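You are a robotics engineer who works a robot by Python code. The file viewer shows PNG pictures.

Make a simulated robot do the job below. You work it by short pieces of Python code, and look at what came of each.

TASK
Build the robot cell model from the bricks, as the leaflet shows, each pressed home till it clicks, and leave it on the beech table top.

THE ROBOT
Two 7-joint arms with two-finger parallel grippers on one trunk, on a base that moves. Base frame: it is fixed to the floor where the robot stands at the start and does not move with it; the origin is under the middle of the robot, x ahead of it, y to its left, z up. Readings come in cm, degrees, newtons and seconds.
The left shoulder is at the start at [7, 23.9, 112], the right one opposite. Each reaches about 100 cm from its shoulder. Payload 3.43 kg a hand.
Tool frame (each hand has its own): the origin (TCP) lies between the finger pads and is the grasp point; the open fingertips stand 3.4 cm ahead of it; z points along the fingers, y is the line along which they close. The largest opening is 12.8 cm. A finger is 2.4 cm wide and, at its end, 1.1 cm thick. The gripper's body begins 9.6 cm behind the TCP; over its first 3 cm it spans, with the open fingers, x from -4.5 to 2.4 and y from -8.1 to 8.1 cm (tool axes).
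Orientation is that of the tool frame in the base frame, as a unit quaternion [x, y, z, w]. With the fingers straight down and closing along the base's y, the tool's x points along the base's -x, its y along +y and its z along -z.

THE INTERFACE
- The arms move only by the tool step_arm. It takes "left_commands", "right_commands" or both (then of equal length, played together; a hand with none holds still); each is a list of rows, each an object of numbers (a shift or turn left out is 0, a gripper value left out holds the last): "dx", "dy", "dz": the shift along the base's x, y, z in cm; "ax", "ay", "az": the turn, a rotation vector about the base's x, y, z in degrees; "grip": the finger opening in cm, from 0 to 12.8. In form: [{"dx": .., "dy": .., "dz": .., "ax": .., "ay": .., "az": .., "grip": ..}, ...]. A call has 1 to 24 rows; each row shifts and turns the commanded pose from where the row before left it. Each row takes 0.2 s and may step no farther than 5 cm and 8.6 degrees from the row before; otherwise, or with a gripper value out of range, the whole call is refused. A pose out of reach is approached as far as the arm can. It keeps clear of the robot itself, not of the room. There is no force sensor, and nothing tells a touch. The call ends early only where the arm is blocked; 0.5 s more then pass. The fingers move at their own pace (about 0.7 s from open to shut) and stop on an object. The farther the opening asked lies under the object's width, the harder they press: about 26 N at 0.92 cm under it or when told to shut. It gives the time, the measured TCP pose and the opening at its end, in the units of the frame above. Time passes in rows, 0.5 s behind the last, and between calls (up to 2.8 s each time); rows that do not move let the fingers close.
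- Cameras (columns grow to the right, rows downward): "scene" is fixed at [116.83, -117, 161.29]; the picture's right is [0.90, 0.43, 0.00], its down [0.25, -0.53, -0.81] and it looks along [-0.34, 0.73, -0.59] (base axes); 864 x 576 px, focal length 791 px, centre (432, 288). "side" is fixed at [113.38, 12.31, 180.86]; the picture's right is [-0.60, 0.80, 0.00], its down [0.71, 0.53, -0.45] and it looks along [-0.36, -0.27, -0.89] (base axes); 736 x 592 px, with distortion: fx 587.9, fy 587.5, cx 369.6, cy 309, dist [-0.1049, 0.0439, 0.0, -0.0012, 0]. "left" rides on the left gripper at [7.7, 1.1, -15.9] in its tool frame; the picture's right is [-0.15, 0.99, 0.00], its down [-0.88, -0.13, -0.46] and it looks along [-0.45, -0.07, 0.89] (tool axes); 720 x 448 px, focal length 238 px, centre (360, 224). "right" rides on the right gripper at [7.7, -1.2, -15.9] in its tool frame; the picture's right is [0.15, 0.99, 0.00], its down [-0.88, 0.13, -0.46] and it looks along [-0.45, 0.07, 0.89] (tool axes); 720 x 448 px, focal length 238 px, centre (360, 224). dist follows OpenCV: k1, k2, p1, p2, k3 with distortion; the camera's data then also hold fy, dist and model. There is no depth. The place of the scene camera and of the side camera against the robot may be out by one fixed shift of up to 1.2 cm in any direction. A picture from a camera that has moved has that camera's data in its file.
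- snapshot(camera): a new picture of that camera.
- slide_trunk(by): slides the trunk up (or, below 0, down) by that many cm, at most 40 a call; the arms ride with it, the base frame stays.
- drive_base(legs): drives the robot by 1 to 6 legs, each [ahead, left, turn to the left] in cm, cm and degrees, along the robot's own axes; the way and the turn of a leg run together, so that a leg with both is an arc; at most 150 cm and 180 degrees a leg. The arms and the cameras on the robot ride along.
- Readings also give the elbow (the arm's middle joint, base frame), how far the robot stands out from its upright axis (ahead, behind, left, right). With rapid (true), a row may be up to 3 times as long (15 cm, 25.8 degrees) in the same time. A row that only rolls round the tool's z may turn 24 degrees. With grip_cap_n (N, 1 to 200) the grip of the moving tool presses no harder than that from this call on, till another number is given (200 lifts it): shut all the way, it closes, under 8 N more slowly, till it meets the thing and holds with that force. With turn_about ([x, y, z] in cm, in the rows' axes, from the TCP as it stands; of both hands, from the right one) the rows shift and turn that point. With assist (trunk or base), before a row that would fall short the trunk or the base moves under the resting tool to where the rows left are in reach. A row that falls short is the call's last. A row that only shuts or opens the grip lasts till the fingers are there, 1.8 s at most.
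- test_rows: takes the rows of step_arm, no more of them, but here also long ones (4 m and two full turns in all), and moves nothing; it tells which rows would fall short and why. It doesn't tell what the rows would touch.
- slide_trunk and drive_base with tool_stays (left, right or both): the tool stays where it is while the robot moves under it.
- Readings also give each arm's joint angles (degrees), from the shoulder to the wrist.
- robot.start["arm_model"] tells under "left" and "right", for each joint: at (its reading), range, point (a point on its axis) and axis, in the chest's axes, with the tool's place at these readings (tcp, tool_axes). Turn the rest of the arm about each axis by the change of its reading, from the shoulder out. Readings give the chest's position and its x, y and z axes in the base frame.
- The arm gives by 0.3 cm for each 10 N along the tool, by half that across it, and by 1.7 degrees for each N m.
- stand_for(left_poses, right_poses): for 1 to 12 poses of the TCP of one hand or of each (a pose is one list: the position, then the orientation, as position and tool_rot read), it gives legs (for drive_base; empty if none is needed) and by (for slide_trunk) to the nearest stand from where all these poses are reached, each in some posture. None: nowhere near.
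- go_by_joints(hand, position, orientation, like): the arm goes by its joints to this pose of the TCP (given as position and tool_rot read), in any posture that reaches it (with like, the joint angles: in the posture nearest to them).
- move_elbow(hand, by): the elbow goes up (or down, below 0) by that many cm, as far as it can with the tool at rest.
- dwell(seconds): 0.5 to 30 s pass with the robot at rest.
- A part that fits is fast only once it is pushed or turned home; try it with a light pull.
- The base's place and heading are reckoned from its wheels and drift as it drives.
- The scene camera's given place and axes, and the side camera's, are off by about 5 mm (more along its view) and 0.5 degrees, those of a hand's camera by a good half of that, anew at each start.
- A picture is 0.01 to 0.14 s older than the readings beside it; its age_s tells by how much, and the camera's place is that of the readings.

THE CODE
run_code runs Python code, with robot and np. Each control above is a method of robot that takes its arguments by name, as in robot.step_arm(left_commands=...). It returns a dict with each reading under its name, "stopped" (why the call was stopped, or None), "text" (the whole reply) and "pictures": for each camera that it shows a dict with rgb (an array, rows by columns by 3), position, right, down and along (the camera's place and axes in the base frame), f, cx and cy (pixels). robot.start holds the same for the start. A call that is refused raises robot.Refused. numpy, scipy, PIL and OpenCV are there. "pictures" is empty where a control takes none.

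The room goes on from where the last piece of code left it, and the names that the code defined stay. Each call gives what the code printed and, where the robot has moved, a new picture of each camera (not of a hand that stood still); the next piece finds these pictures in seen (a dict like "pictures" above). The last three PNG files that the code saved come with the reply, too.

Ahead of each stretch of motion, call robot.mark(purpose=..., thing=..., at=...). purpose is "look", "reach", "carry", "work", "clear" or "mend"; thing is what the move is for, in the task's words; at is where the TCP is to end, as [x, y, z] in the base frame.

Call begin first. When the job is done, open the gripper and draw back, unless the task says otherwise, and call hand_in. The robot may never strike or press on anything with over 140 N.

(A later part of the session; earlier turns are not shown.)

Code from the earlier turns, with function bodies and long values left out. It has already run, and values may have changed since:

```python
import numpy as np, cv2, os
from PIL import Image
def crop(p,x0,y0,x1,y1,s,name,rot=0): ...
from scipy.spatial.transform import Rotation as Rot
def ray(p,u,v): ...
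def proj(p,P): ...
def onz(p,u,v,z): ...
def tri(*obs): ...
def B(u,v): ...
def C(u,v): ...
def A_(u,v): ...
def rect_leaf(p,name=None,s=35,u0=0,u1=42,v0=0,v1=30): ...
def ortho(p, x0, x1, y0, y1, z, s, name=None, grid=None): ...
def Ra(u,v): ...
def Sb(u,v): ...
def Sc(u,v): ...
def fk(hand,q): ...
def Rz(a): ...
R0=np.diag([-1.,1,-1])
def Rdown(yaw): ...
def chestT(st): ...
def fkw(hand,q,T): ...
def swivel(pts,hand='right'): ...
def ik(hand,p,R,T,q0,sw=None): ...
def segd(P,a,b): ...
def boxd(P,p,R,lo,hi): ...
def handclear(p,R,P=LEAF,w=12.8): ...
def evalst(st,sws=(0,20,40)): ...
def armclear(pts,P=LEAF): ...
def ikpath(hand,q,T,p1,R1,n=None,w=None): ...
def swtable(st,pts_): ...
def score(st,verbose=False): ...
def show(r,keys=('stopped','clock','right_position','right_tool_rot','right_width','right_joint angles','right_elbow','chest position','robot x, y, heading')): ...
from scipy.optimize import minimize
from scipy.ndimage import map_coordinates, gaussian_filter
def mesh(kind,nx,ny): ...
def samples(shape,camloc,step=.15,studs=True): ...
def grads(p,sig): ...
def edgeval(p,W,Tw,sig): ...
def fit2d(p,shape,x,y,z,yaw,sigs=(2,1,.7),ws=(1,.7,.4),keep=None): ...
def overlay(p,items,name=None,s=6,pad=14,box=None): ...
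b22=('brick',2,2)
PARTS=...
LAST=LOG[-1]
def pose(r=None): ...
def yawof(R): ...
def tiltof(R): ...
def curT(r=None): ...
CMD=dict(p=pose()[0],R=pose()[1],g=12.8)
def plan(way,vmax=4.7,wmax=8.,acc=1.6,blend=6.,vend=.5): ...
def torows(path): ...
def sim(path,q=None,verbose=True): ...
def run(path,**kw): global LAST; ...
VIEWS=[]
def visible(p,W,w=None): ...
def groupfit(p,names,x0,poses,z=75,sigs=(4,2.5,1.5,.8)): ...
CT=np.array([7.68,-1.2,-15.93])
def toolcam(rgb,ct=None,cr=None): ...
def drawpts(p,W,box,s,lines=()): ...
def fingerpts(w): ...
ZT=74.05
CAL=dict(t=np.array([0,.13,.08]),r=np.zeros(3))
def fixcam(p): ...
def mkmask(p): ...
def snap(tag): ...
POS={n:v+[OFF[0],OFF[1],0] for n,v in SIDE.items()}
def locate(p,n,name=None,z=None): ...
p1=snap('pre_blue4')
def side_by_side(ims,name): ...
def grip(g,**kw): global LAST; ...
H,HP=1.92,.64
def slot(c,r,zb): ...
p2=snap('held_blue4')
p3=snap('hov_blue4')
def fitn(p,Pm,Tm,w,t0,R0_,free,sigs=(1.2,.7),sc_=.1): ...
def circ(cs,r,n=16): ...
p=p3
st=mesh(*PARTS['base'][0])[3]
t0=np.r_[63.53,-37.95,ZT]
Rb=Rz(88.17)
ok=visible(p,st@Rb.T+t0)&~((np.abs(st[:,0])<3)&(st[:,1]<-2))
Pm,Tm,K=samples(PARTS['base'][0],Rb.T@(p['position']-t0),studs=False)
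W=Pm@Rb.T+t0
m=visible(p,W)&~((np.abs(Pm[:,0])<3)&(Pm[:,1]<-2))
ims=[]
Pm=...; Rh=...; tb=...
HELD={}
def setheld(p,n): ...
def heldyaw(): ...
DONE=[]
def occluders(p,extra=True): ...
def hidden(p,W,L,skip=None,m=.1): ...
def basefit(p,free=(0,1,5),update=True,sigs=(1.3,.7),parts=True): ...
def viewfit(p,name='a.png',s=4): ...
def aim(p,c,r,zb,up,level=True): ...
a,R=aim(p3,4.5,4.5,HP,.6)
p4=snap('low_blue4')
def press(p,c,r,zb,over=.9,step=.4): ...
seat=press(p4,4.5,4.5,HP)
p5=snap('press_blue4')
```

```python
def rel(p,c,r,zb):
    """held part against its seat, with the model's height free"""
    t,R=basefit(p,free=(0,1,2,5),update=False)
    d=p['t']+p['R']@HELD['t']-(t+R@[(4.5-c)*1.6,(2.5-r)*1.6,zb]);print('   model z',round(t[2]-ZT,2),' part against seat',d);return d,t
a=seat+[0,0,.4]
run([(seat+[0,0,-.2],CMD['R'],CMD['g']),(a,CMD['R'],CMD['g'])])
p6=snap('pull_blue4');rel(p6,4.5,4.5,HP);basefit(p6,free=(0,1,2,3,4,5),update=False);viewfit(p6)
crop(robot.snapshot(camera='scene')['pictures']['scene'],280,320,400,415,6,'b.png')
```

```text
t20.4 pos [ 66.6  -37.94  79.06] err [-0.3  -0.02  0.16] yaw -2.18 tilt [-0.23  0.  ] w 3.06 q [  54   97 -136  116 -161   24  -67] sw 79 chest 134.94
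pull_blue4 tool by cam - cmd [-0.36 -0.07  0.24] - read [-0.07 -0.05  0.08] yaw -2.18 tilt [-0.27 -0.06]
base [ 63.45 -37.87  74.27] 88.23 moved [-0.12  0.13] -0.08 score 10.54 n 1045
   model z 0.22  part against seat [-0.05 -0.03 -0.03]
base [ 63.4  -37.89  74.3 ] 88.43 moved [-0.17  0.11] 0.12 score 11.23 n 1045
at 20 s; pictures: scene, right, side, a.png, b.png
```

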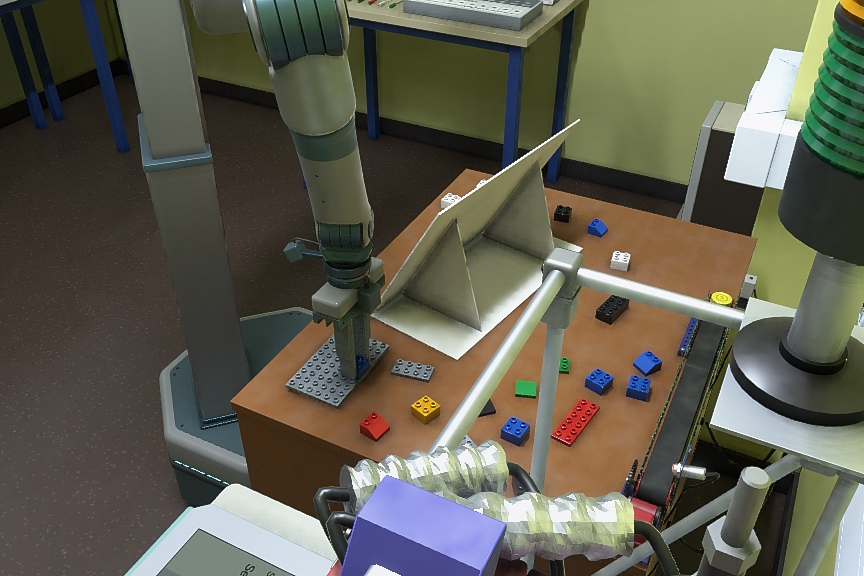

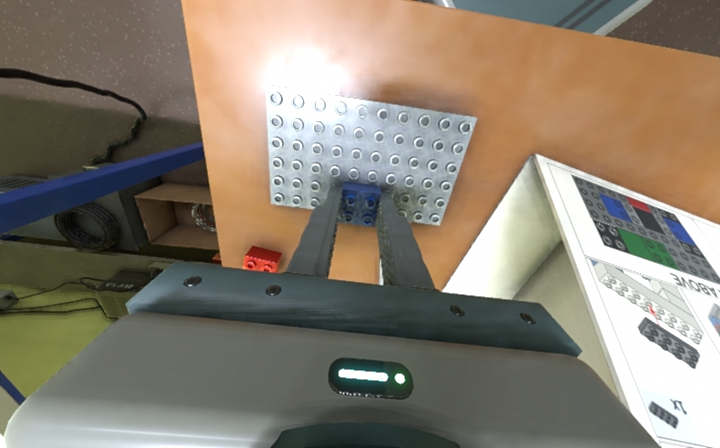

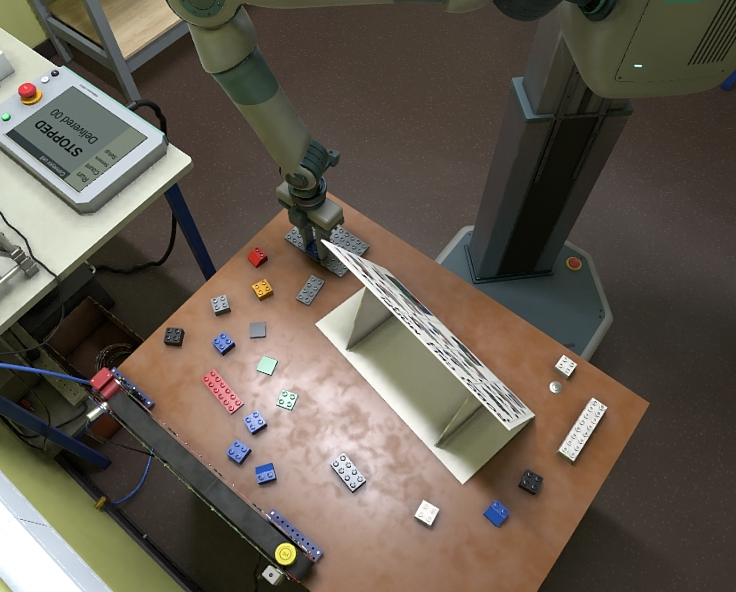

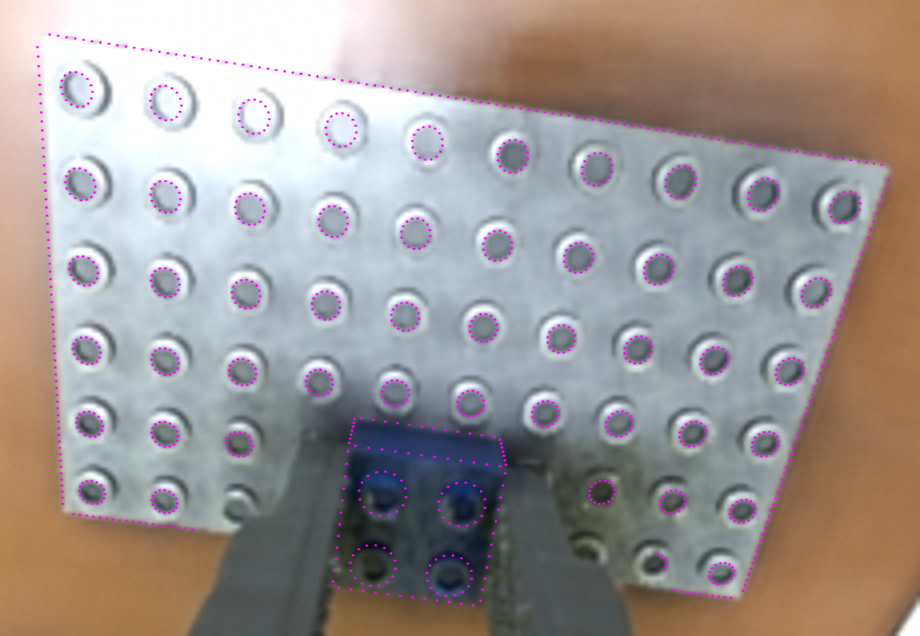

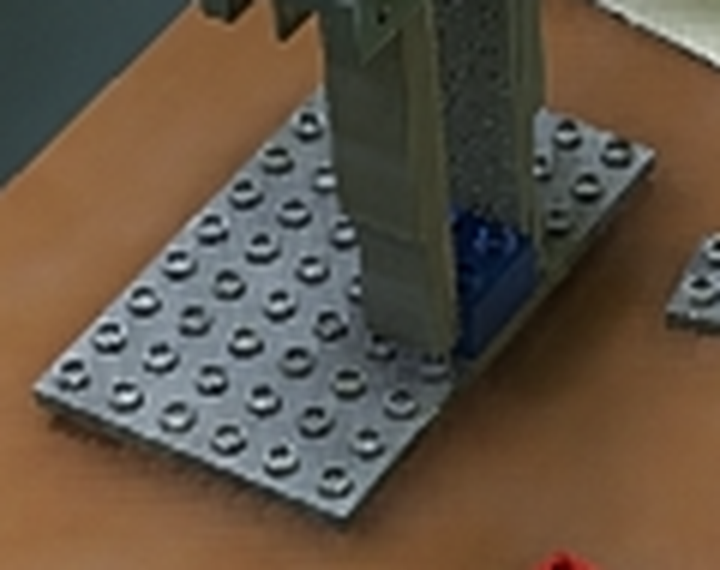

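```python
def release(n,c,r,zb,seat,yawl=0,g=4.8,label=''):
    global LAST
    robot.mark(purpose='clear',thing=label,at=[float(x) for x in seat])
    d=float(seat[2]+.05-CMD['p'][2])
    res=robot.step_arm(right_commands=[dict(dz=d),dict(dz=0.),dict(grip=float(g))]);LAST=res
    CMD['p']=CMD['p']+[0,0,d];CMD['g']=g
    DONE.append((n,PARTS[n][0],np.array([(4.5-c)*1.6,(2.5-r)*1.6,zb]),yawl));HELD.clear()
    print('released',n,res['right_width'],res['stopped'])
def goto(n,yaw,label,via=(),zup=87,g=4.8,zh=83,check=True):
    v=POS[n];robot.mark(purpose='reach',thing=label,at=[float(v[0]),float(v[1]),78.])
    way=[(np.r_[CMD['p'][:2],zup],CMD['R'],CMD['g'])]+[(w,None,None) for w in via]+[([v[0],v[1],max(zup,zh+4)],Rdown(yaw),g),([v[0],v[1],zh],None,None)]
    path=plan(way);sim(path);run(path);p=snap('h_'+n);return p
release('blue4',4.5,4.5,HP,seat,label='blue 2x2 brick')
p=goto('blue1',POS['blue1'][2],'second blue 2x2 brick',via=[[80,-42,87]])
locate(p,'blue1','a.png');
```

```text
released blue4 4.74 None
rows 11 clear {'up': 29.1, 'fore': 10.1, 'fing': 9.0, 'body': 4.5, 'cam': 11.4, 'fl': 8.1} margin 8 j 5 end q [  31.   90.  -85.   76.  -73.   39. -149.] swivel 48 err 0.01
t24.0 pos [ 94.21 -39.22  83.24] err [-0.22 -0.17  0.24] yaw -9.06 tilt [0.14 0.33] w 4.74 q [  31   91  -85   78  -73   38 -148] sw 49 chest 135.05
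h_blue1 tool by cam - cmd [-0.14 -0.08  0.34] - read [0.08 0.08 0.1 ] yaw -9.05 tilt [0.2 0.3]
blue1 at [ 94.26 -39.13  -8.04] moved [-0.17 -0.08  1.05] score 9.4
at 24 s; pictures: scene, right, side, a.png
```

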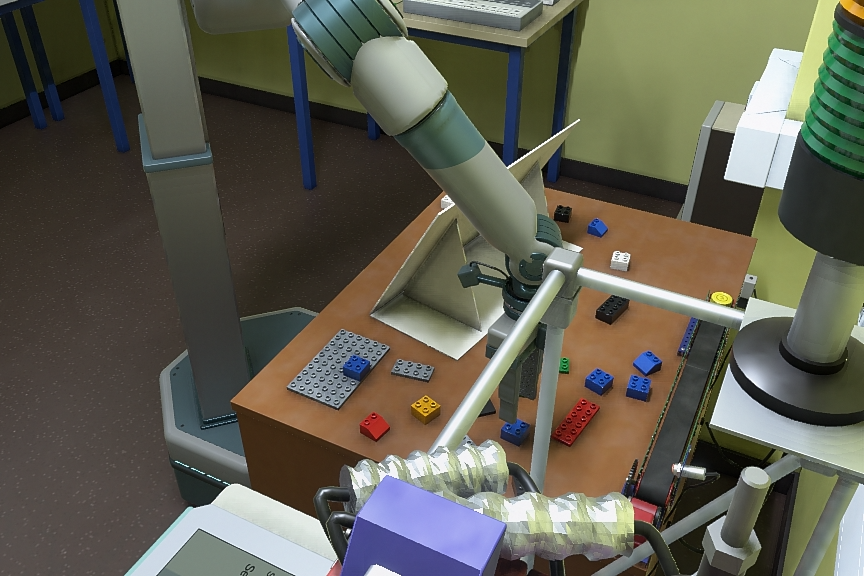

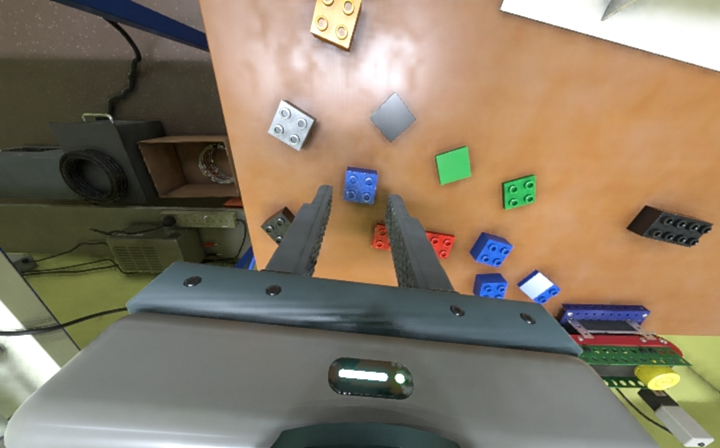

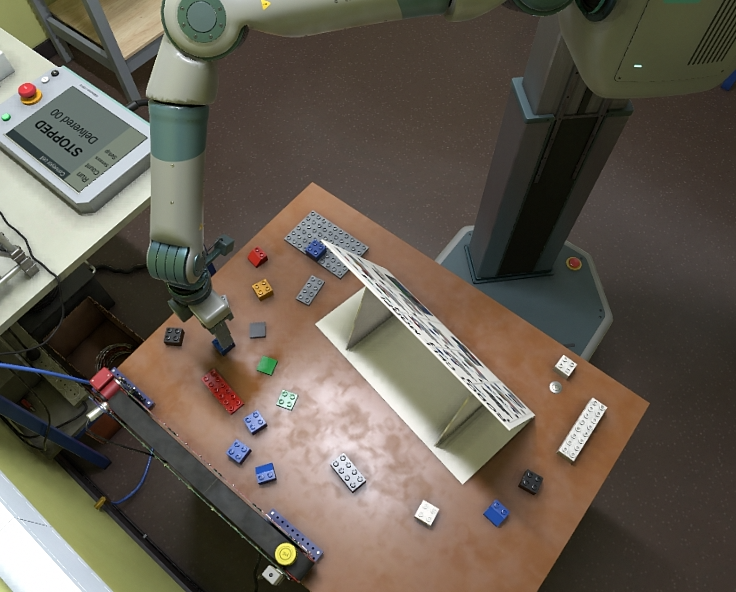

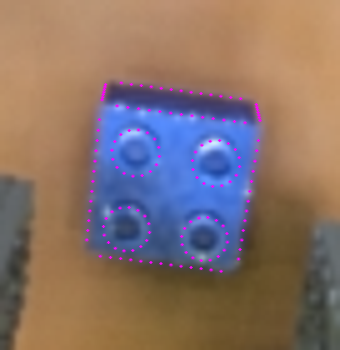

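```python
def partpts(sh,camloc):
    Pm,Tm,K=samples(sh,camloc,studs=False);st=mesh(*sh)[3];w=np.ones(len(Pm))*.8
    if len(st):
        c,ct=circ(st+[0,0,.36],.28);Pm=np.vstack([Pm,c]);Tm=np.vstack([Tm,ct]);w=np.r_[w,np.ones(len(c))]
    return Pm,Tm,w
def locate(p,n,name=None,z=None,sigs=(2,1.2,.7),quiet=False,free=(0,1,5)):
    z=ZT if z is None else z;t=np.r_[POS[n][:2],z];R=Rz(POS[n][2]);old=POS[n].copy()
    for sig in sigs:
        Pm,Tm,w=partpts(PARTS[n][0],R.T@(p['position']-t));m=visible(p,Pm@R.T+t)
        if sig>1.5: m&=w<.9
        t,R,s=fitn(p,Pm[m],Tm[m],w[m],t,R,free,sigs=(sig,),sc_=.5)
    v=np.r_[t[:2],old[2]+(np.degrees(np.arctan2(R[1,0],R[0,0]))-old[2]+180)%360-180];POS[n]=v
    print(n,'at',v,'moved',v-old,'score',round(s,1),*(['z',round(t[2],2)] if 2 in free else []))
    return overlay(p,[(PARTS[n][0],t,R)],name,s=5,pad=12)
def grasp(p,n,tip=.65,dx=0.,g=2.0):
    global LAST
    v=POS[n];yaw=yawof(p['R']);yaw+=(v[2]-yaw+45)%90-45;Rd=Rdown(yaw)
    td=np.r_[v[:2],ZT+tip+3.4]+Rd@[dx,0,0];a=p['cmd'][0]+td-p['t'];Rc=Rd@p['R'].T@p['cmd'][1]
    path=plan([(np.r_[a[:2],a[2]+3],Rc,None),(a,None,None)],vmax=2.5)
    run(path+[(a,Rc,CMD['g']),(a,Rc,g)])
    q=snap('held_'+n);im=locate(q,n,sigs=(1.2,.7));setheld(q,n);return q,im
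PERR=np.array([-.25,-.05,.42])
def carry(n,c,r,zb,yaw,label,via=(),zup=87,up=1.1,above=4):
    """yaw: 0 closes along the model's length, -90 across it"""
    Rd=Rdown(POS['base'][2]-90+yaw-((heldyaw()+45)%90-45));t=slot(c,r,zb)-Rd@HELD['t'];hov=t+[0,0,up]-PERR
    robot.mark(purpose='carry',thing=label,at=[float(x) for x in t])
    way=[(np.r_[CMD['p'][:2],zup],CMD['R'],None)]+[(w,None,None) for w in via]+[(hov+[0,0,above],Rd,None),(hov,None,None)]
    path=plan(way);sim(path);run(path);p=snap('hov_'+n);basefit(p);aim(p,c,r,zb,0);viewfit(p);return p
ims=[locate(p,n) for n in('blue1','green','gtile','btile','grey','blue2')]
q,im=grasp(p,'blue1');side_by_side(ims+[im],'b.png')
assert 2.9<LAST['right_width']<3.25
p=carry('blue1',8.5,4.5,HP,0,'second blue 2x2 brick',zup=84)
```

```text
blue1 at [ 94.27 -39.13  -8.24] moved [ 0.01 -0.   -0.2 ] score 9.9
green at [ 95.41 -21.87  16.75] moved [-0.24 -0.23  2.2 ] score 13.5
gtile at [ 92.45 -29.5   17.69] moved [0.02 0.21 0.61] score 10.1
btile at [ 87.96 -35.96  42.52] moved [-0.13 -0.27  0.21] score 5.0
grey at [ 88.39 -45.41 -31.65] moved [-0.17 -0.06 -0.68] score 10.7
blue2 at [102.39 -23.56 -18.43] moved [-0.14 -0.05 -0.84] score 12.0
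t26.3 pos [ 94.15 -39.32  77.79] err [-0.26 -0.27  0.03] yaw -8.49 tilt [-0.02 -0.23] w 3.08 q [  28   85  -86   71  -68   34 -153] sw 52 chest 135.05
held_blue1 tool by cam - cmd [-0.34 -0.18  0.23] - read [-0.09  0.09  0.2 ] yaw -8.48 tilt [ 0.07 -0.35]
blue1 at [ 94.08 -39.21  -8.44] moved [-0.18 -0.07 -0.21] score 8.9
held [-0.02  0.    3.94] yaw in hand 0.04
rows 11 clear {'up': 26.5, 'fore': 13.1, 'fing': 14.5, 'body': 8.0, 'cam': 11.7, 'fl': 11.0} margin 4 j 5 end q [  54.  100. -139.  109. -160.   14.  -71.] swivel 84 err 0.0
t29.2 pos [ 66.46 -44.72  79.49] err [-0.35 -0.28  0.18] yaw -1.95 tilt [-0.23  0.23] w 3.08 q [  58  103 -142  110 -156   15  -77] sw 82 chest 134.86
hov_blue1 tool by cam - cmd [-0.25 -0.28  0.57] - read [ 0.1  -0.    0.39] yaw -2.09 tilt [-0.17  0.19]
base [ 63.66 -37.82  74.05] 88.09 moved [0.09 0.19] -0.22 score 11.31 n 1188
part - seat [-0.05 -0.42  1.25] yaw off -0.14
at 29 s; pictures: scene, right, side, a.png
```

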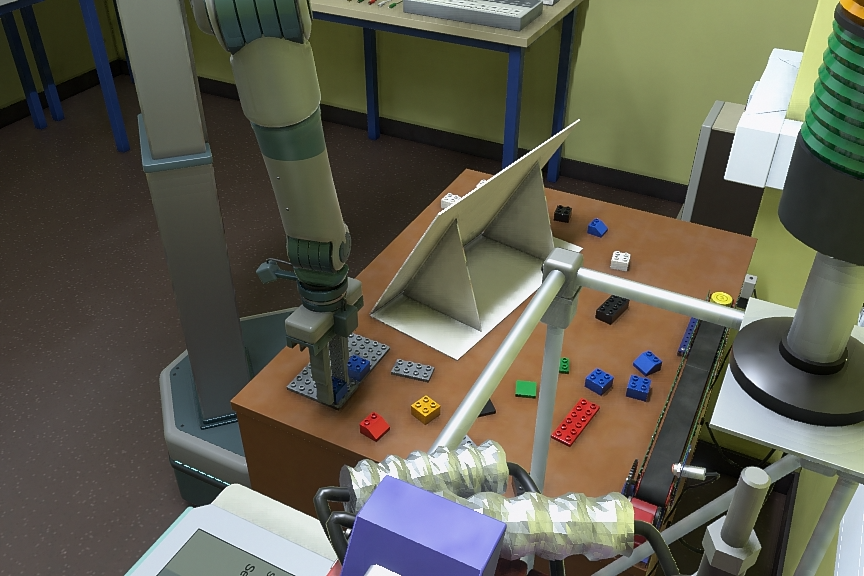

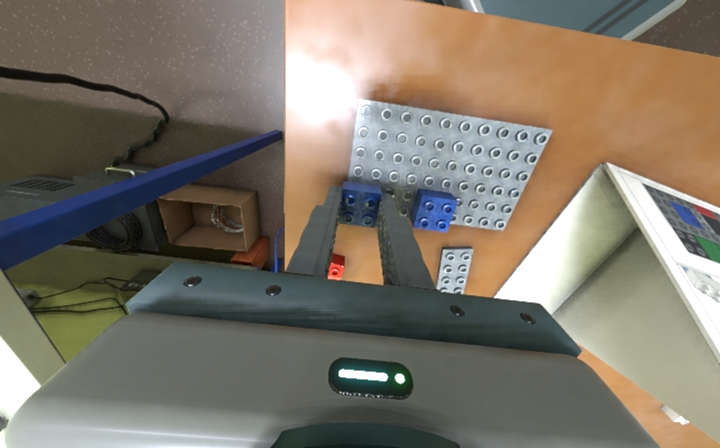

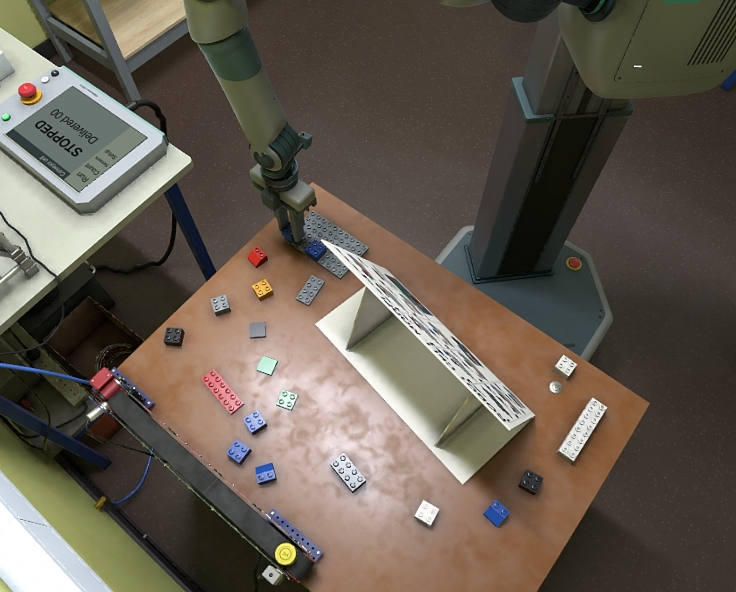

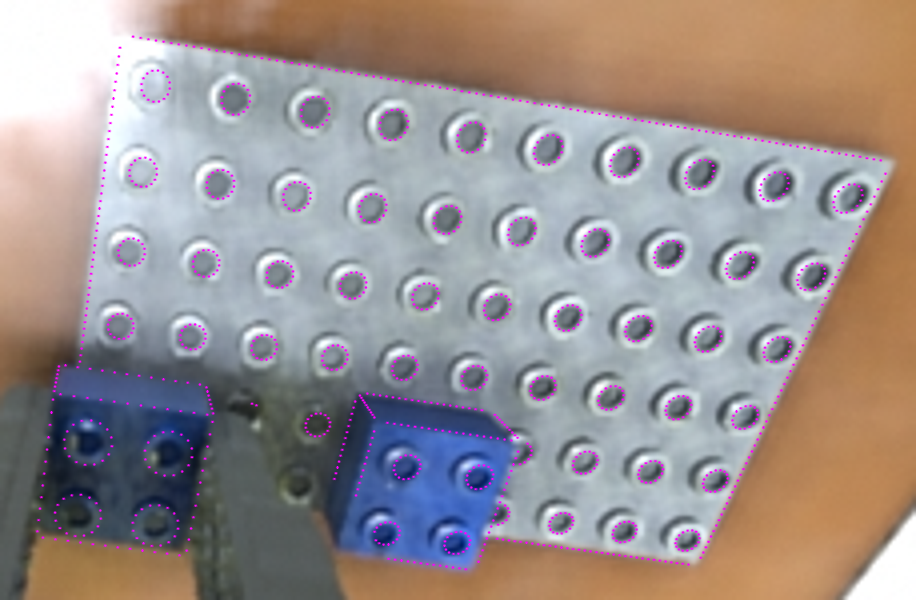

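```python
rel(p,8.5,4.5,HP)
p=snap('hov2');print(p['age_s']);rel(p,8.5,4.5,HP);basefit(p);aim(p,8.5,4.5,HP,0)
for v in VIEWS[2:]: print(v['tag'],v['t']-v['cmd'][0],v['tp']-v['cmd'][0],v['age_s'])
```

```text
base [ 63.63 -37.89  74.23] 88.14 moved [-0.03 -0.08] 0.05 score 12.11 n 1190
   model z 0.18  part against seat [-0.03 -0.34  1.07]
hov2 tool by cam - cmd [-0.25 -0.28  0.57] - read [ 0.1  -0.    0.39] yaw -2.09 tilt [-0.17  0.19]
0.043
base [ 63.63 -37.89  74.23] 88.14 moved [-0.03 -0.08] 0.05 score 12.16 n 1190
   model z 0.18  part against seat [-0.03 -0.34  1.07]
base [ 63.66 -37.82  74.05] 88.09 moved [-0. -0.] -0.0 score 11.36 n 1190
part - seat [-0.05 -0.42  1.25] yaw off -0.14
pre_blue4 [-0.09 -0.03  0.2 ] [-0.15 -0.03  0.1 ] 0.045
held_blue4 [-0.15 -0.01  0.2 ] [-0.09 -0.    0.17] 0.044
hov_blue4 [-0.22 -0.04  0.41] [-0.06  0.09  0.32] 0.019
low_blue4 [-0.25 -0.05  0.44] [-0.14 -0.01  0.31] 0.017
press_blue4 [-0.24 -0.16  1.18] [-0.29 -0.08  1.18] 0.015
pull_blue4 [-0.36 -0.07  0.24] [-0.3  -0.02  0.16] 0.013
h_blue1 [-0.14 -0.08  0.34] [-0.22 -0.17  0.24] 0.024
held_blue1 [-0.34 -0.18  0.23] [-0.26 -0.27  0.03] 0.021
hov_blue1 [-0.25 -0.28  0.57] [-0.35 -0.28  0.18] 0.043
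hov2 [-0.25 -0.28  0.57] [-0.35 -0.28  0.18] 0.043
at 29 s; pictures: none, as the robot has not moved
```

```python
def aim(p,c,r,zb,up=0):
    t,R=basefit(p,free=(0,1,2,5));d=p['t']+p['R']@HELD['t']-(t+R@[(4.5-c)*1.6,(2.5-r)*1.6,zb])
    dy=(POS['base'][2]-yawof(p['R'])-heldyaw()+45)%90-45
    print('   model z',round(t[2]-ZT,2),'part against seat',d,'yaw off',round(-dy,2));p['d']=d;p['mz']=t[2]-ZT
    Rc=Rdown(yawof(p['cmd'][1])+dy)
    return p['cmd'][0]-d+[0,0,up]+(p['cmd'][1]-Rc)@HELD['t']*[1,1,0],Rc
def press(p,c,r,zb,label,over=1.0,step=.4):
    a,R=aim(p,c,r,zb);robot.mark(purpose='work',thing=label,at=[float(x) for x in a+PERR]);g=CMD['g']
    z1=min(CMD['p'][2],a[2]+.75);n=max(2,int(np.ceil((z1-(a[2]-over))/step)))
    path=[(np.r_[a[:2],z1],R,g),(np.r_[a[:2],z1-.1],R,g)]+[(np.r_[a[:2],z],R,g) for z in np.linspace(z1,a[2]-over,n+1)[1:]]
    run(path+[path[-1]]);q=snap('press');b=POS['base'].copy();aim(q,c,r,zb);viewfit(q);return a,q
def pull(a,c,r,zb,up=.5):
    run([(a+[0,0,-.2],CMD['R'],CMD['g']),(a+[0,0,up],CMD['R'],CMD['g'])]);q=snap('pull');aim(q,c,r,zb);viewfit(q);return q
seat,q=press(p,8.5,4.5,HP,'second blue 2x2 brick')
if q['d'][2]<.12: q2=pull(seat,8.5,4.5,HP)
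```

```text
base [ 63.63 -37.89  74.23] 88.14 moved [-0.03 -0.08] 0.05 score 12.16 n 1190
   model z 0.18 part against seat [-0.03 -0.34  1.07] yaw off -0.19
t31.1 pos [ 66.47 -44.21  78.63] err [-0.37 -0.11  1.39] yaw -1.49 tilt [-0.46  0.24] w 3.09 q [  60  100 -145  109 -162   15  -70] sw 83 chest 134.8
press tool by cam - cmd [-0.15 -0.13  1.51] - read [ 0.22 -0.02  0.12] yaw -1.67 tilt [-0.56  0.23]
base [ 63.7  -37.88  74.16] 88.14 moved [0.07 0.02] -0.0 score 12.32 n 1171
   model z 0.11 part against seat [0.06 0.14 0.01] yaw off 0.22
t32.9 pos [ 66.48 -44.31  79.06] err [-0.36 -0.21  0.32] yaw -1.38 tilt [-0.11  0.23] w 3.11 q [  57  101 -142  110 -160   15  -72] sw 83 chest 134.73
pull tool by cam - cmd [-0.21 -0.07  0.34] - read [0.14 0.14 0.03] yaw -1.54 tilt [-0.09  0.29]
base [ 63.69 -37.78  73.99] 88.18 moved [-0.01  0.1 ] 0.04 score 12.26 n 1166
   model z -0.06 part against seat [-0.03  0.09  0.52] yaw off 0.31
at 33 s; pictures: scene, right, side, a.png
```

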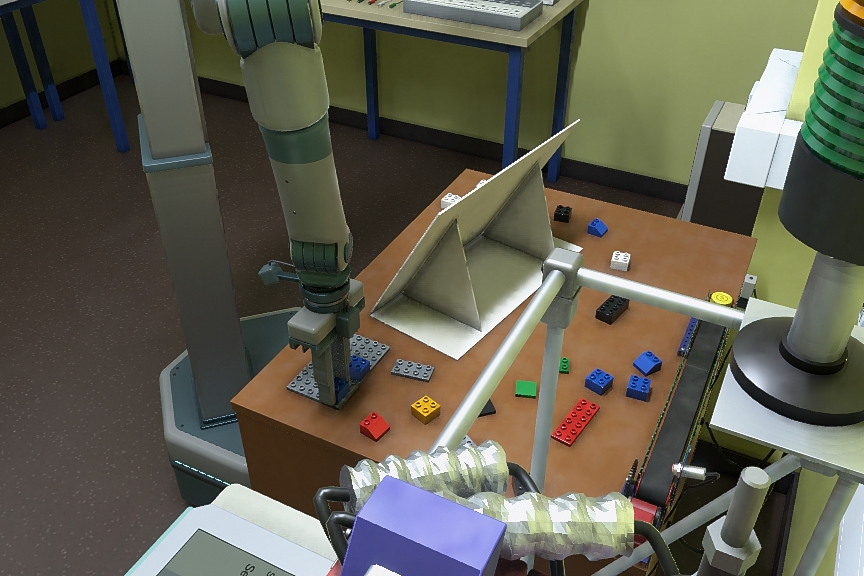

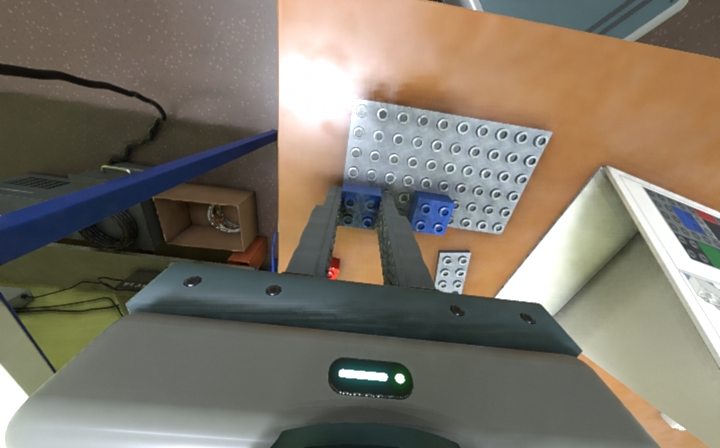

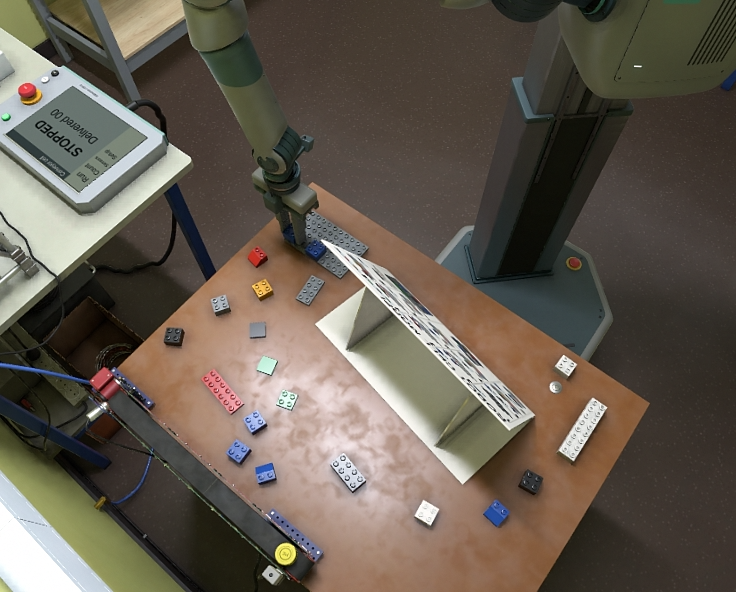

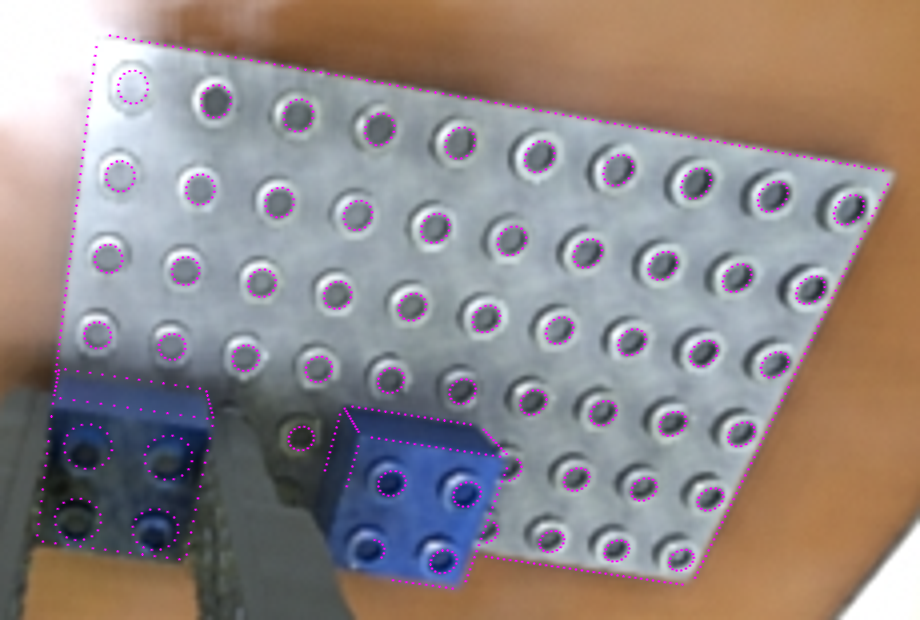

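```python
def heldfit(p,free=(0,2),update=False,sigs=(1.2,.7)):
    tc=toolcam(p['rgb'],CT+CAL['t']);t,R=HELD['t'],HELD['R'];sh=PARTS[HELD['n']][0]
    Pm,Tm,w=partpts(sh,R.T@(tc['position']-t));m=visible(p,(Pm@R.T+t)@p['R'].T+p['t'])
    t2,R2,s=fitn(tc,Pm[m],Tm[m],w[m],t,R,free,sigs=sigs,sc_=.5)
    print('   in hand',t2,'moved',t2-t,'turned',np.degrees(Rot.from_matrix(R2@R.T).as_rotvec()),'score',round(s,2))
    if update: HELD.update(t=t2,R=R2)
    return t2,R2
ims=[]
for v in(VIEWS[-5],p,q,q2):
    print(v['tag']);heldfit(v,(0,1,2));heldfit(v,(0,2,4))
    if v is not VIEWS[-5]:
        t,R=basefit(v,free=(0,1,2,3,4,5),update=False);print('   tilt',np.degrees(R[:2,2]),'seat in tool',v['R'].T@(t+R@[-6.4,-3.2,HP]-v['t']))
    Pm=samples(b22,HELD['R'].T@(CT-HELD['t']),.3)[0]
    ims.append(drawpts(toolcam(v['rgb'],CT+CAL['t']),Pm@HELD['R'].T+HELD['t'],(332,168,392,235),6))
side_by_side(ims,'a.png');crop(seen['scene'],290,350,380,415,8,'b.png')
```

```text
held_blue1
   in hand [-0.06  0.    4.04] moved [-0.04  0.    0.09] turned [0. 0. 0.] score 8.94
   in hand [-0.1   0.    4.02] moved [-0.08  0.    0.08] turned [ 0.   -1.52  0.  ] score 9.07
hov2
   in hand [-0.15  0.03  4.28] moved [-0.13  0.03  0.34] turned [0. 0. 0.] score 8.7
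   in hand [-0.06  0.    4.08] moved [-0.04  0.    0.14] turned [-0.    0.45 -0.  ] score 8.55
base [ 63.61 -37.9   74.22] 88.25 moved [-0.08 -0.12] 0.07 score 12.61 n 1188
   tilt [ 1.45 -0.28] seat in tool [-0.04  0.35  5.13]
press
   in hand [-0.18 -0.03  3.86] moved [-0.16 -0.03 -0.08] turned [0. 0. 0.] score 8.13
   in hand [-0.13  0.    3.93] moved [-0.11  0.   -0.01] turned [-0.    2.17 -0.  ] score 8.15
base [ 63.72 -37.84  74.04] 88.26 moved [ 0.03 -0.06] 0.08 score 12.71 n 1168
   tilt [ 0.05 -1.07] seat in tool [ 0.  -0.1  4.2]
pull
   in hand [-0.26 -0.01  4.01] moved [-0.24 -0.01  0.07] turned [0. 0. 0.] score 8.14
   in hand [-0.13  0.    3.93] moved [-0.11  0.   -0.01] turned [-0.   2.5 -0. ] score 8.28
base [ 63.67 -37.78  73.97] 88.3 moved [-0.02 -0.  ] 0.11 score 12.7 n 1167
   tilt [ 1.36 -0.25] seat in tool [-0.06 -0.09  4.57]
at 33 s; pictures: a.png, b.png
```

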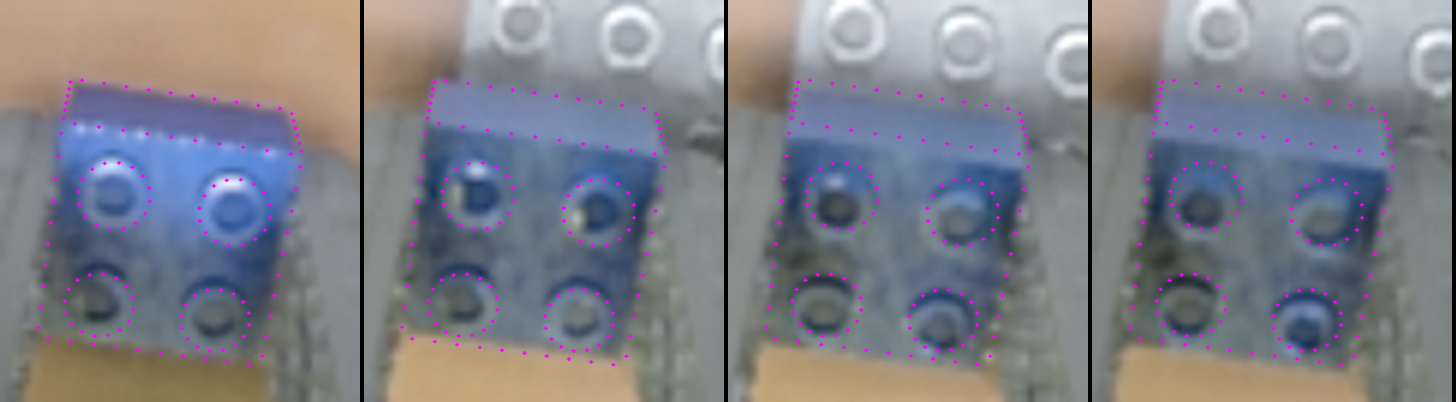

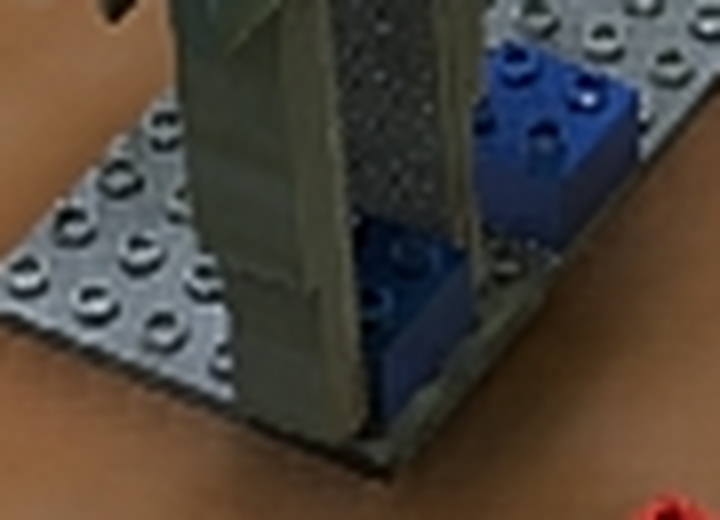

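```python
def edgepts(p,W,Tw,sig=.7,rng=1.6):
    """sub-pixel offset of the strongest edge along each normal"""
    uv=proj(p,W);t=proj(p,W+.02*Tw)-uv;t/=np.linalg.norm(t,axis=1)[:,None];n=np.stack([t[:,1],-t[:,0]],1)
    ds=np.arange(-rng,rng+.01,.1);gx,gy=grads(p,sig);Q=uv[:,None]+ds[None,:,None]*n[:,None];co=[Q[...,1],Q[...,0]]
    g=np.sqrt(sum((map_coordinates(gx[c],co,order=3,prefilter=True)*n[:,:1]+map_coordinates(gy[c],co,order=3)*n[:,1:])**2 for c in range(3)))
    k=g.argmax(1);ok=(k>0)&(k<len(ds)-1)
    return uv+ds[k][:,None]*n,n,g.max(1),ok,ds[k]
Vb={v['tag']+str(i):v for i,v in enumerate(VIEWS)};print(list(Vb))
import matplotlib;matplotlib.use('Agg');import matplotlib.pyplot as plt
fig,ax=plt.subplots(1,2,figsize=(14,5))
HELD0=dict(HELD);DONE0=list(DONE)
for a_,v,done in zip(ax,(p4,p),([],DONE0)):
    DONE[:]=done;t,R=basefit(v,free=(0,1,2,5),update=False);L=occluders(v);st=mesh(*PARTS['base'][0])[3]
    a_.imshow(v['rgb'])
    for s_ in st:
        c,ct=circ(s_[None]+[0,0,.36],.28,24);W=c@R.T+t
        if not (visible(v,W)&~hidden(v,W,L)).all(): continue
        e,n,g,ok,d=edgepts(v,W,ct@R.T,rng=1.3)
        if ok.sum()<14: continue
        A=np.c_[n,np.ones(len(n))][ok]*g[ok,None]**.5;x=np.linalg.lstsq(A,d[ok]*g[ok]**.5,rcond=None)[0];u=proj(v,W).mean(0)
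        a_.arrow(*u,*(x[:2]*15),color='r',width=.3)
    Pm,Tm,K=samples(PARTS['base'][0],R.T@(v['position']-t),.6,False);W=Pm@R.T+t;m=visible(v,W)&~hidden(v,W,L)
    e,n,g,ok,d=edgepts(v,W[m],Tm[m]@R.T)
    for i in np.where(ok)[0]: a_.arrow(*e[i],*(n[i]*d[i]*15),color='b',width=.2)
    uv=proj(v,W);a_.set_xlim(uv[:,0].min()-20,uv[:,0].max()+20);a_.set_ylim(uv[:,1].max()+20,uv[:,1].min()-20)
DONE[:]=DONE0
plt.tight_layout();plt.savefig('a.png',dpi=100);plt.close()
crop(p1,20,190,150,300,8,'b.png')
```

```text
['stand0', 'h_blue41', 'pre_blue42', 'held_blue43', 'hov_blue44', 'low_blue45', 'press_blue46', 'pull_blue47', 'h_blue18', 'held_blue19', 'hov_blue110', 'hov211', 'press12', 'pull13']
Traceback (most recent call last):
  File "code28", line 10, in <module>
    import matplotlib;matplotlib.use('Agg');import matplotlib.pyplot as plt
    ^^^^^^^^^^^^^^^^^
ModuleNotFoundError: No module named 'matplotlib'
at 33 s; pictures: none, as the robot has not moved
```

```python
HELD0=dict(HELD);DONE0=list(DONE);ims=[]
for v,done in zip((p4,p),([],DONE0)):
    DONE[:]=done;t,R=basefit(v,free=(0,1,2,5),update=False);L=occluders(v);st=mesh(*PARTS['base'][0])[3]
    uv=proj(v,v['basepts']);x0,y0=np.floor(uv.min(0)-10).astype(int);x1,y1=np.ceil(uv.max(0)+10).astype(int);s=3
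    im=np.array(Image.fromarray(v['rgb']).crop((x0,y0,x1,y1)).resize(((x1-x0)*s,(y1-y0)*s),Image.BICUBIC))
    def arrow(u,d,col):
        a=((u-[x0,y0]+.5)*s);b=a+d*40;cv2.line(im,tuple(np.int32(a)),tuple(np.int32(b)),col,1,cv2.LINE_AA);cv2.circle(im,tuple(np.int32(a)),2,col,-1)
    for s_ in st:
        c,ct=circ(s_[None]+[0,0,.36],.28,24);W=c@R.T+t
        if not (visible(v,W)&~hidden(v,W,L)).all(): continue
        e,n,g,ok,d=edgepts(v,W,ct@R.T,rng=1.3)
        if ok.sum()<14: continue
        A=np.c_[n,np.ones(len(n))][ok]*g[ok,None]**.5;x=np.linalg.lstsq(A,d[ok]*g[ok]**.5,rcond=None)[0];arrow(proj(v,W).mean(0),x[:2],(255,0,0))
    Pm,Tm,K=samples(PARTS['base'][0],R.T@(v['position']-t),.6,False);W=Pm@R.T+t;m=visible(v,W)&~hidden(v,W,L)
    e,n,g,ok,d=edgepts(v,W[m],Tm[m]@R.T)
    for i in np.where(ok)[0]: arrow(e[i],n[i]*d[i],(0,0,255))
    ims.append(im)
DONE[:]=DONE0;side_by_side(ims,'a.png')
crop(p1,0,110,110,260,7,'b.png')
```

```text
base [ 63.5  -37.89  74.07] 88.34 moved [-0.19 -0.11] 0.15 score 9.82 n 1047
base [ 63.63 -37.89  74.23] 88.14 moved [-0.06 -0.12] -0.04 score 12.17 n 1188
at 33 s; pictures: a.png, b.png
```

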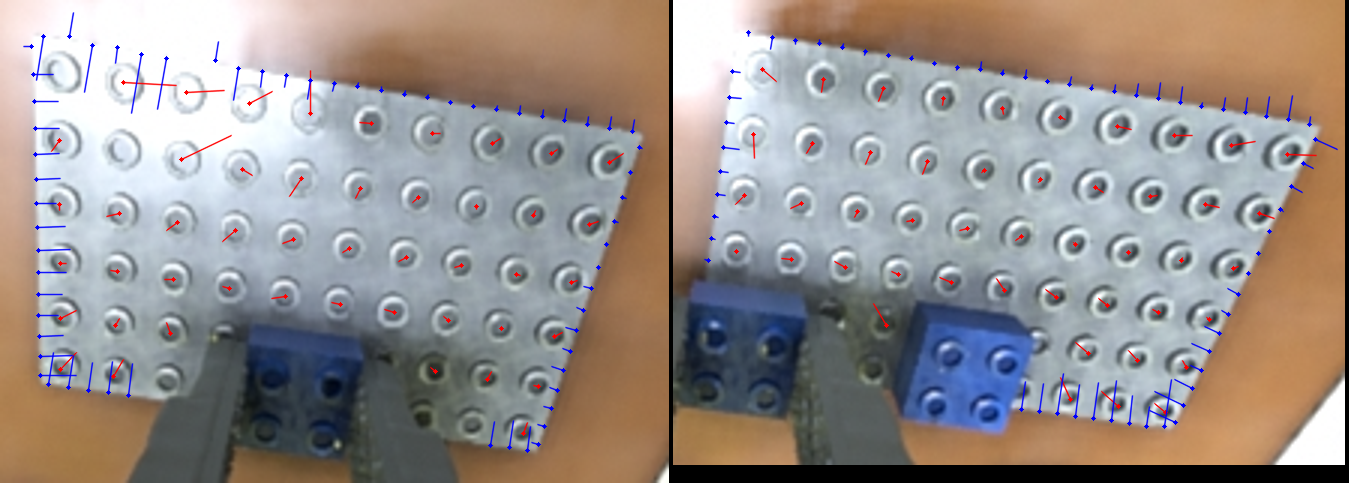

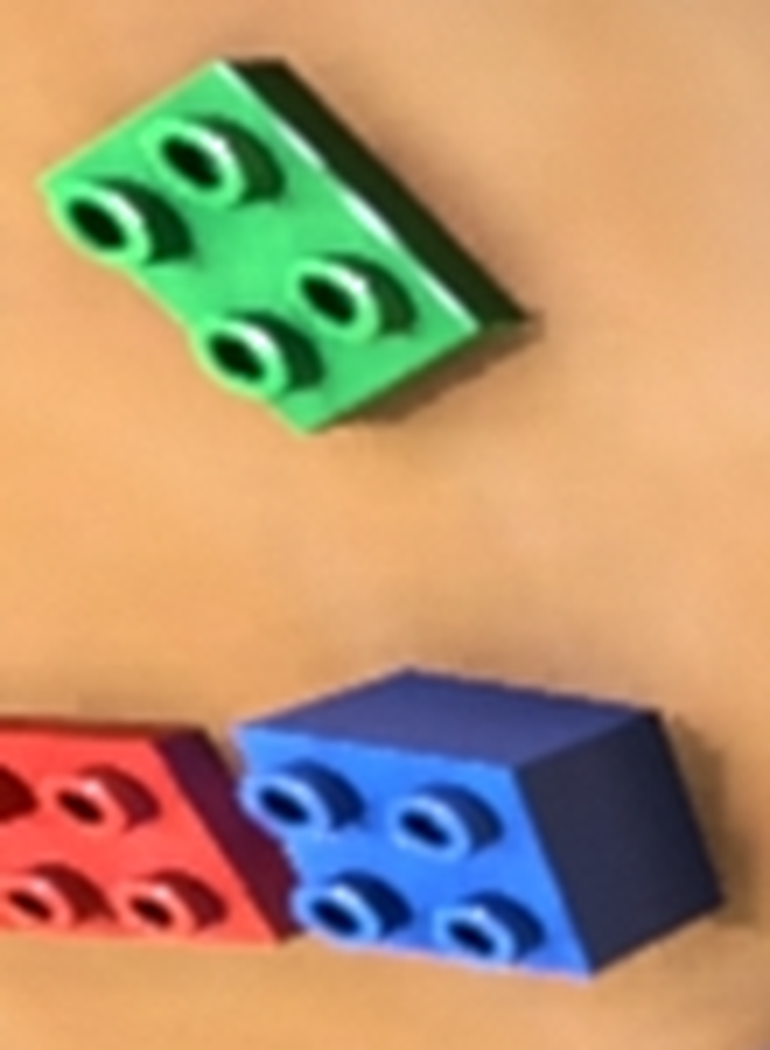

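```python
def parfit(p,n,z=None):
    sh=PARTS[n][0];v=POS[n];t=np.r_[v[:2],ZT];R=Rz(v[2]);cam=R.T@(p['position']-t)
    Pm,Tm,K=samples(sh,cam,studs=False);V,F,N,st=mesh(*sh);h=V[:,2].max();ab=V[:,:2].max(0)
    m=visible(p,Pm@R.T+t);Pm,Tm=Pm[m],Tm[m];st=st[visible(p,st@R.T+t)]
    def model(u):
        x,y,a,SH,ri,gap,dh=u;Q=Pm*np.r_[(ab-gap)/ab,(h+dh)/h];c,ct=circ(st+[0,0,SH+dh],ri,20)
        Rr=Rz(v[2]+a*20);return np.vstack([Q,c])@Rr.T+t+[x,y,0],np.vstack([Tm,ct])@Rr.T
    u=np.array([0,0,0,.42,.28,0,0.])
    for sig in(1.2,.7,.6):
        f=lambda u:-(edgeval(p,*model(u),sig)**.7).mean()
        u=minimize(f,u,method='Nelder-Mead',options=dict(initial_simplex=np.vstack([u,u+np.eye(7)*.05]),xatol=1e-3,fatol=1e-5,maxfev=4000)).x
    print(p['tag'],n,'SH %.2f ri %.2f gap %.2f dh %.2f'%tuple(u[3:]),'dxy',u[:2],round(-f(u),1))
for n in('green','blue2','blk24','white1','blue3'): parfit(p1,n)
for n in('green','blue2','blk24','red6','blue3'): parfit(VIEWS[1],n)
for n in('green','blue2','blk24','grey','orange'): parfit(VIEWS[8],n)
for n in('green','grey','blue2'): parfit(VIEWS[9],n)
```

```text
pre_blue4 green SH 0.50 ri 0.00 gap 0.19 dh -0.36 dxy [ 0.3  -0.01] 17.8
pre_blue4 blue2 SH 0.43 ri 0.20 gap 0.05 dh -0.10 dxy [0.05 0.42] 16.9
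pre_blue4 blk24 SH 0.50 ri 0.28 gap 0.00 dh -0.38 dxy [0.05 0.03] 12.6
pre_blue4 white1 SH 0.47 ri 0.25 gap -0.02 dh -0.18 dxy [0.1  0.15] 11.7
pre_blue4 blue3 SH 0.42 ri 0.20 gap 0.02 dh -0.12 dxy [-0.05  0.37] 16.4
h_blue4 green SH 0.55 ri 0.00 gap 0.15 dh -0.28 dxy [0.25 0.04] 16.0
h_blue4 blue2 SH 0.53 ri -0.20 gap 0.07 dh -0.16 dxy [0.11 0.33] 16.4
h_blue4 blk24 SH 0.67 ri 0.27 gap 0.00 dh -0.47 dxy [0.1  0.04] 10.5
h_blue4 red6 SH 0.44 ri 0.19 gap 0.04 dh -0.15 dxy [0.01 0.31] 15.9
h_blue4 blue3 SH 0.51 ri 0.19 gap 0.06 dh -0.15 dxy [0.01 0.28] 15.2
h_blue1 green SH 0.65 ri 0.23 gap 0.10 dh -0.16 dxy [-0.05 -0.07] 15.1
h_blue1 blue2 SH 0.57 ri 0.22 gap 0.04 dh -0.20 dxy [0.01 0.01] 13.5
h_blue1 blk24 SH 0.49 ri 0.20 gap 0.05 dh -0.14 dxy [-0.05  0.08] 13.9
h_blue1 grey SH 0.63 ri 0.27 gap -0.02 dh -0.66 dxy [ 0.02 -0.14] 11.7
h_blue1 orange SH 0.29 ri 0.37 gap 0.03 dh -0.15 dxy [-0.04 -0.1 ] 12.7
held_blue1 green SH 0.57 ri 0.23 gap 0.07 dh -0.18 dxy [-0.2  -0.15] 15.8
held_blue1 grey SH 0.46 ri 0.28 gap 0.01 dh -0.22 dxy [-0.13 -0.1 ] 12.9
held_blue1 blue2 SH 0.61 ri -0.00 gap 0.05 dh -0.14 dxy [-0.24 -0.12] 13.5
at 33 s; pictures: none, as the robot has not moved
```

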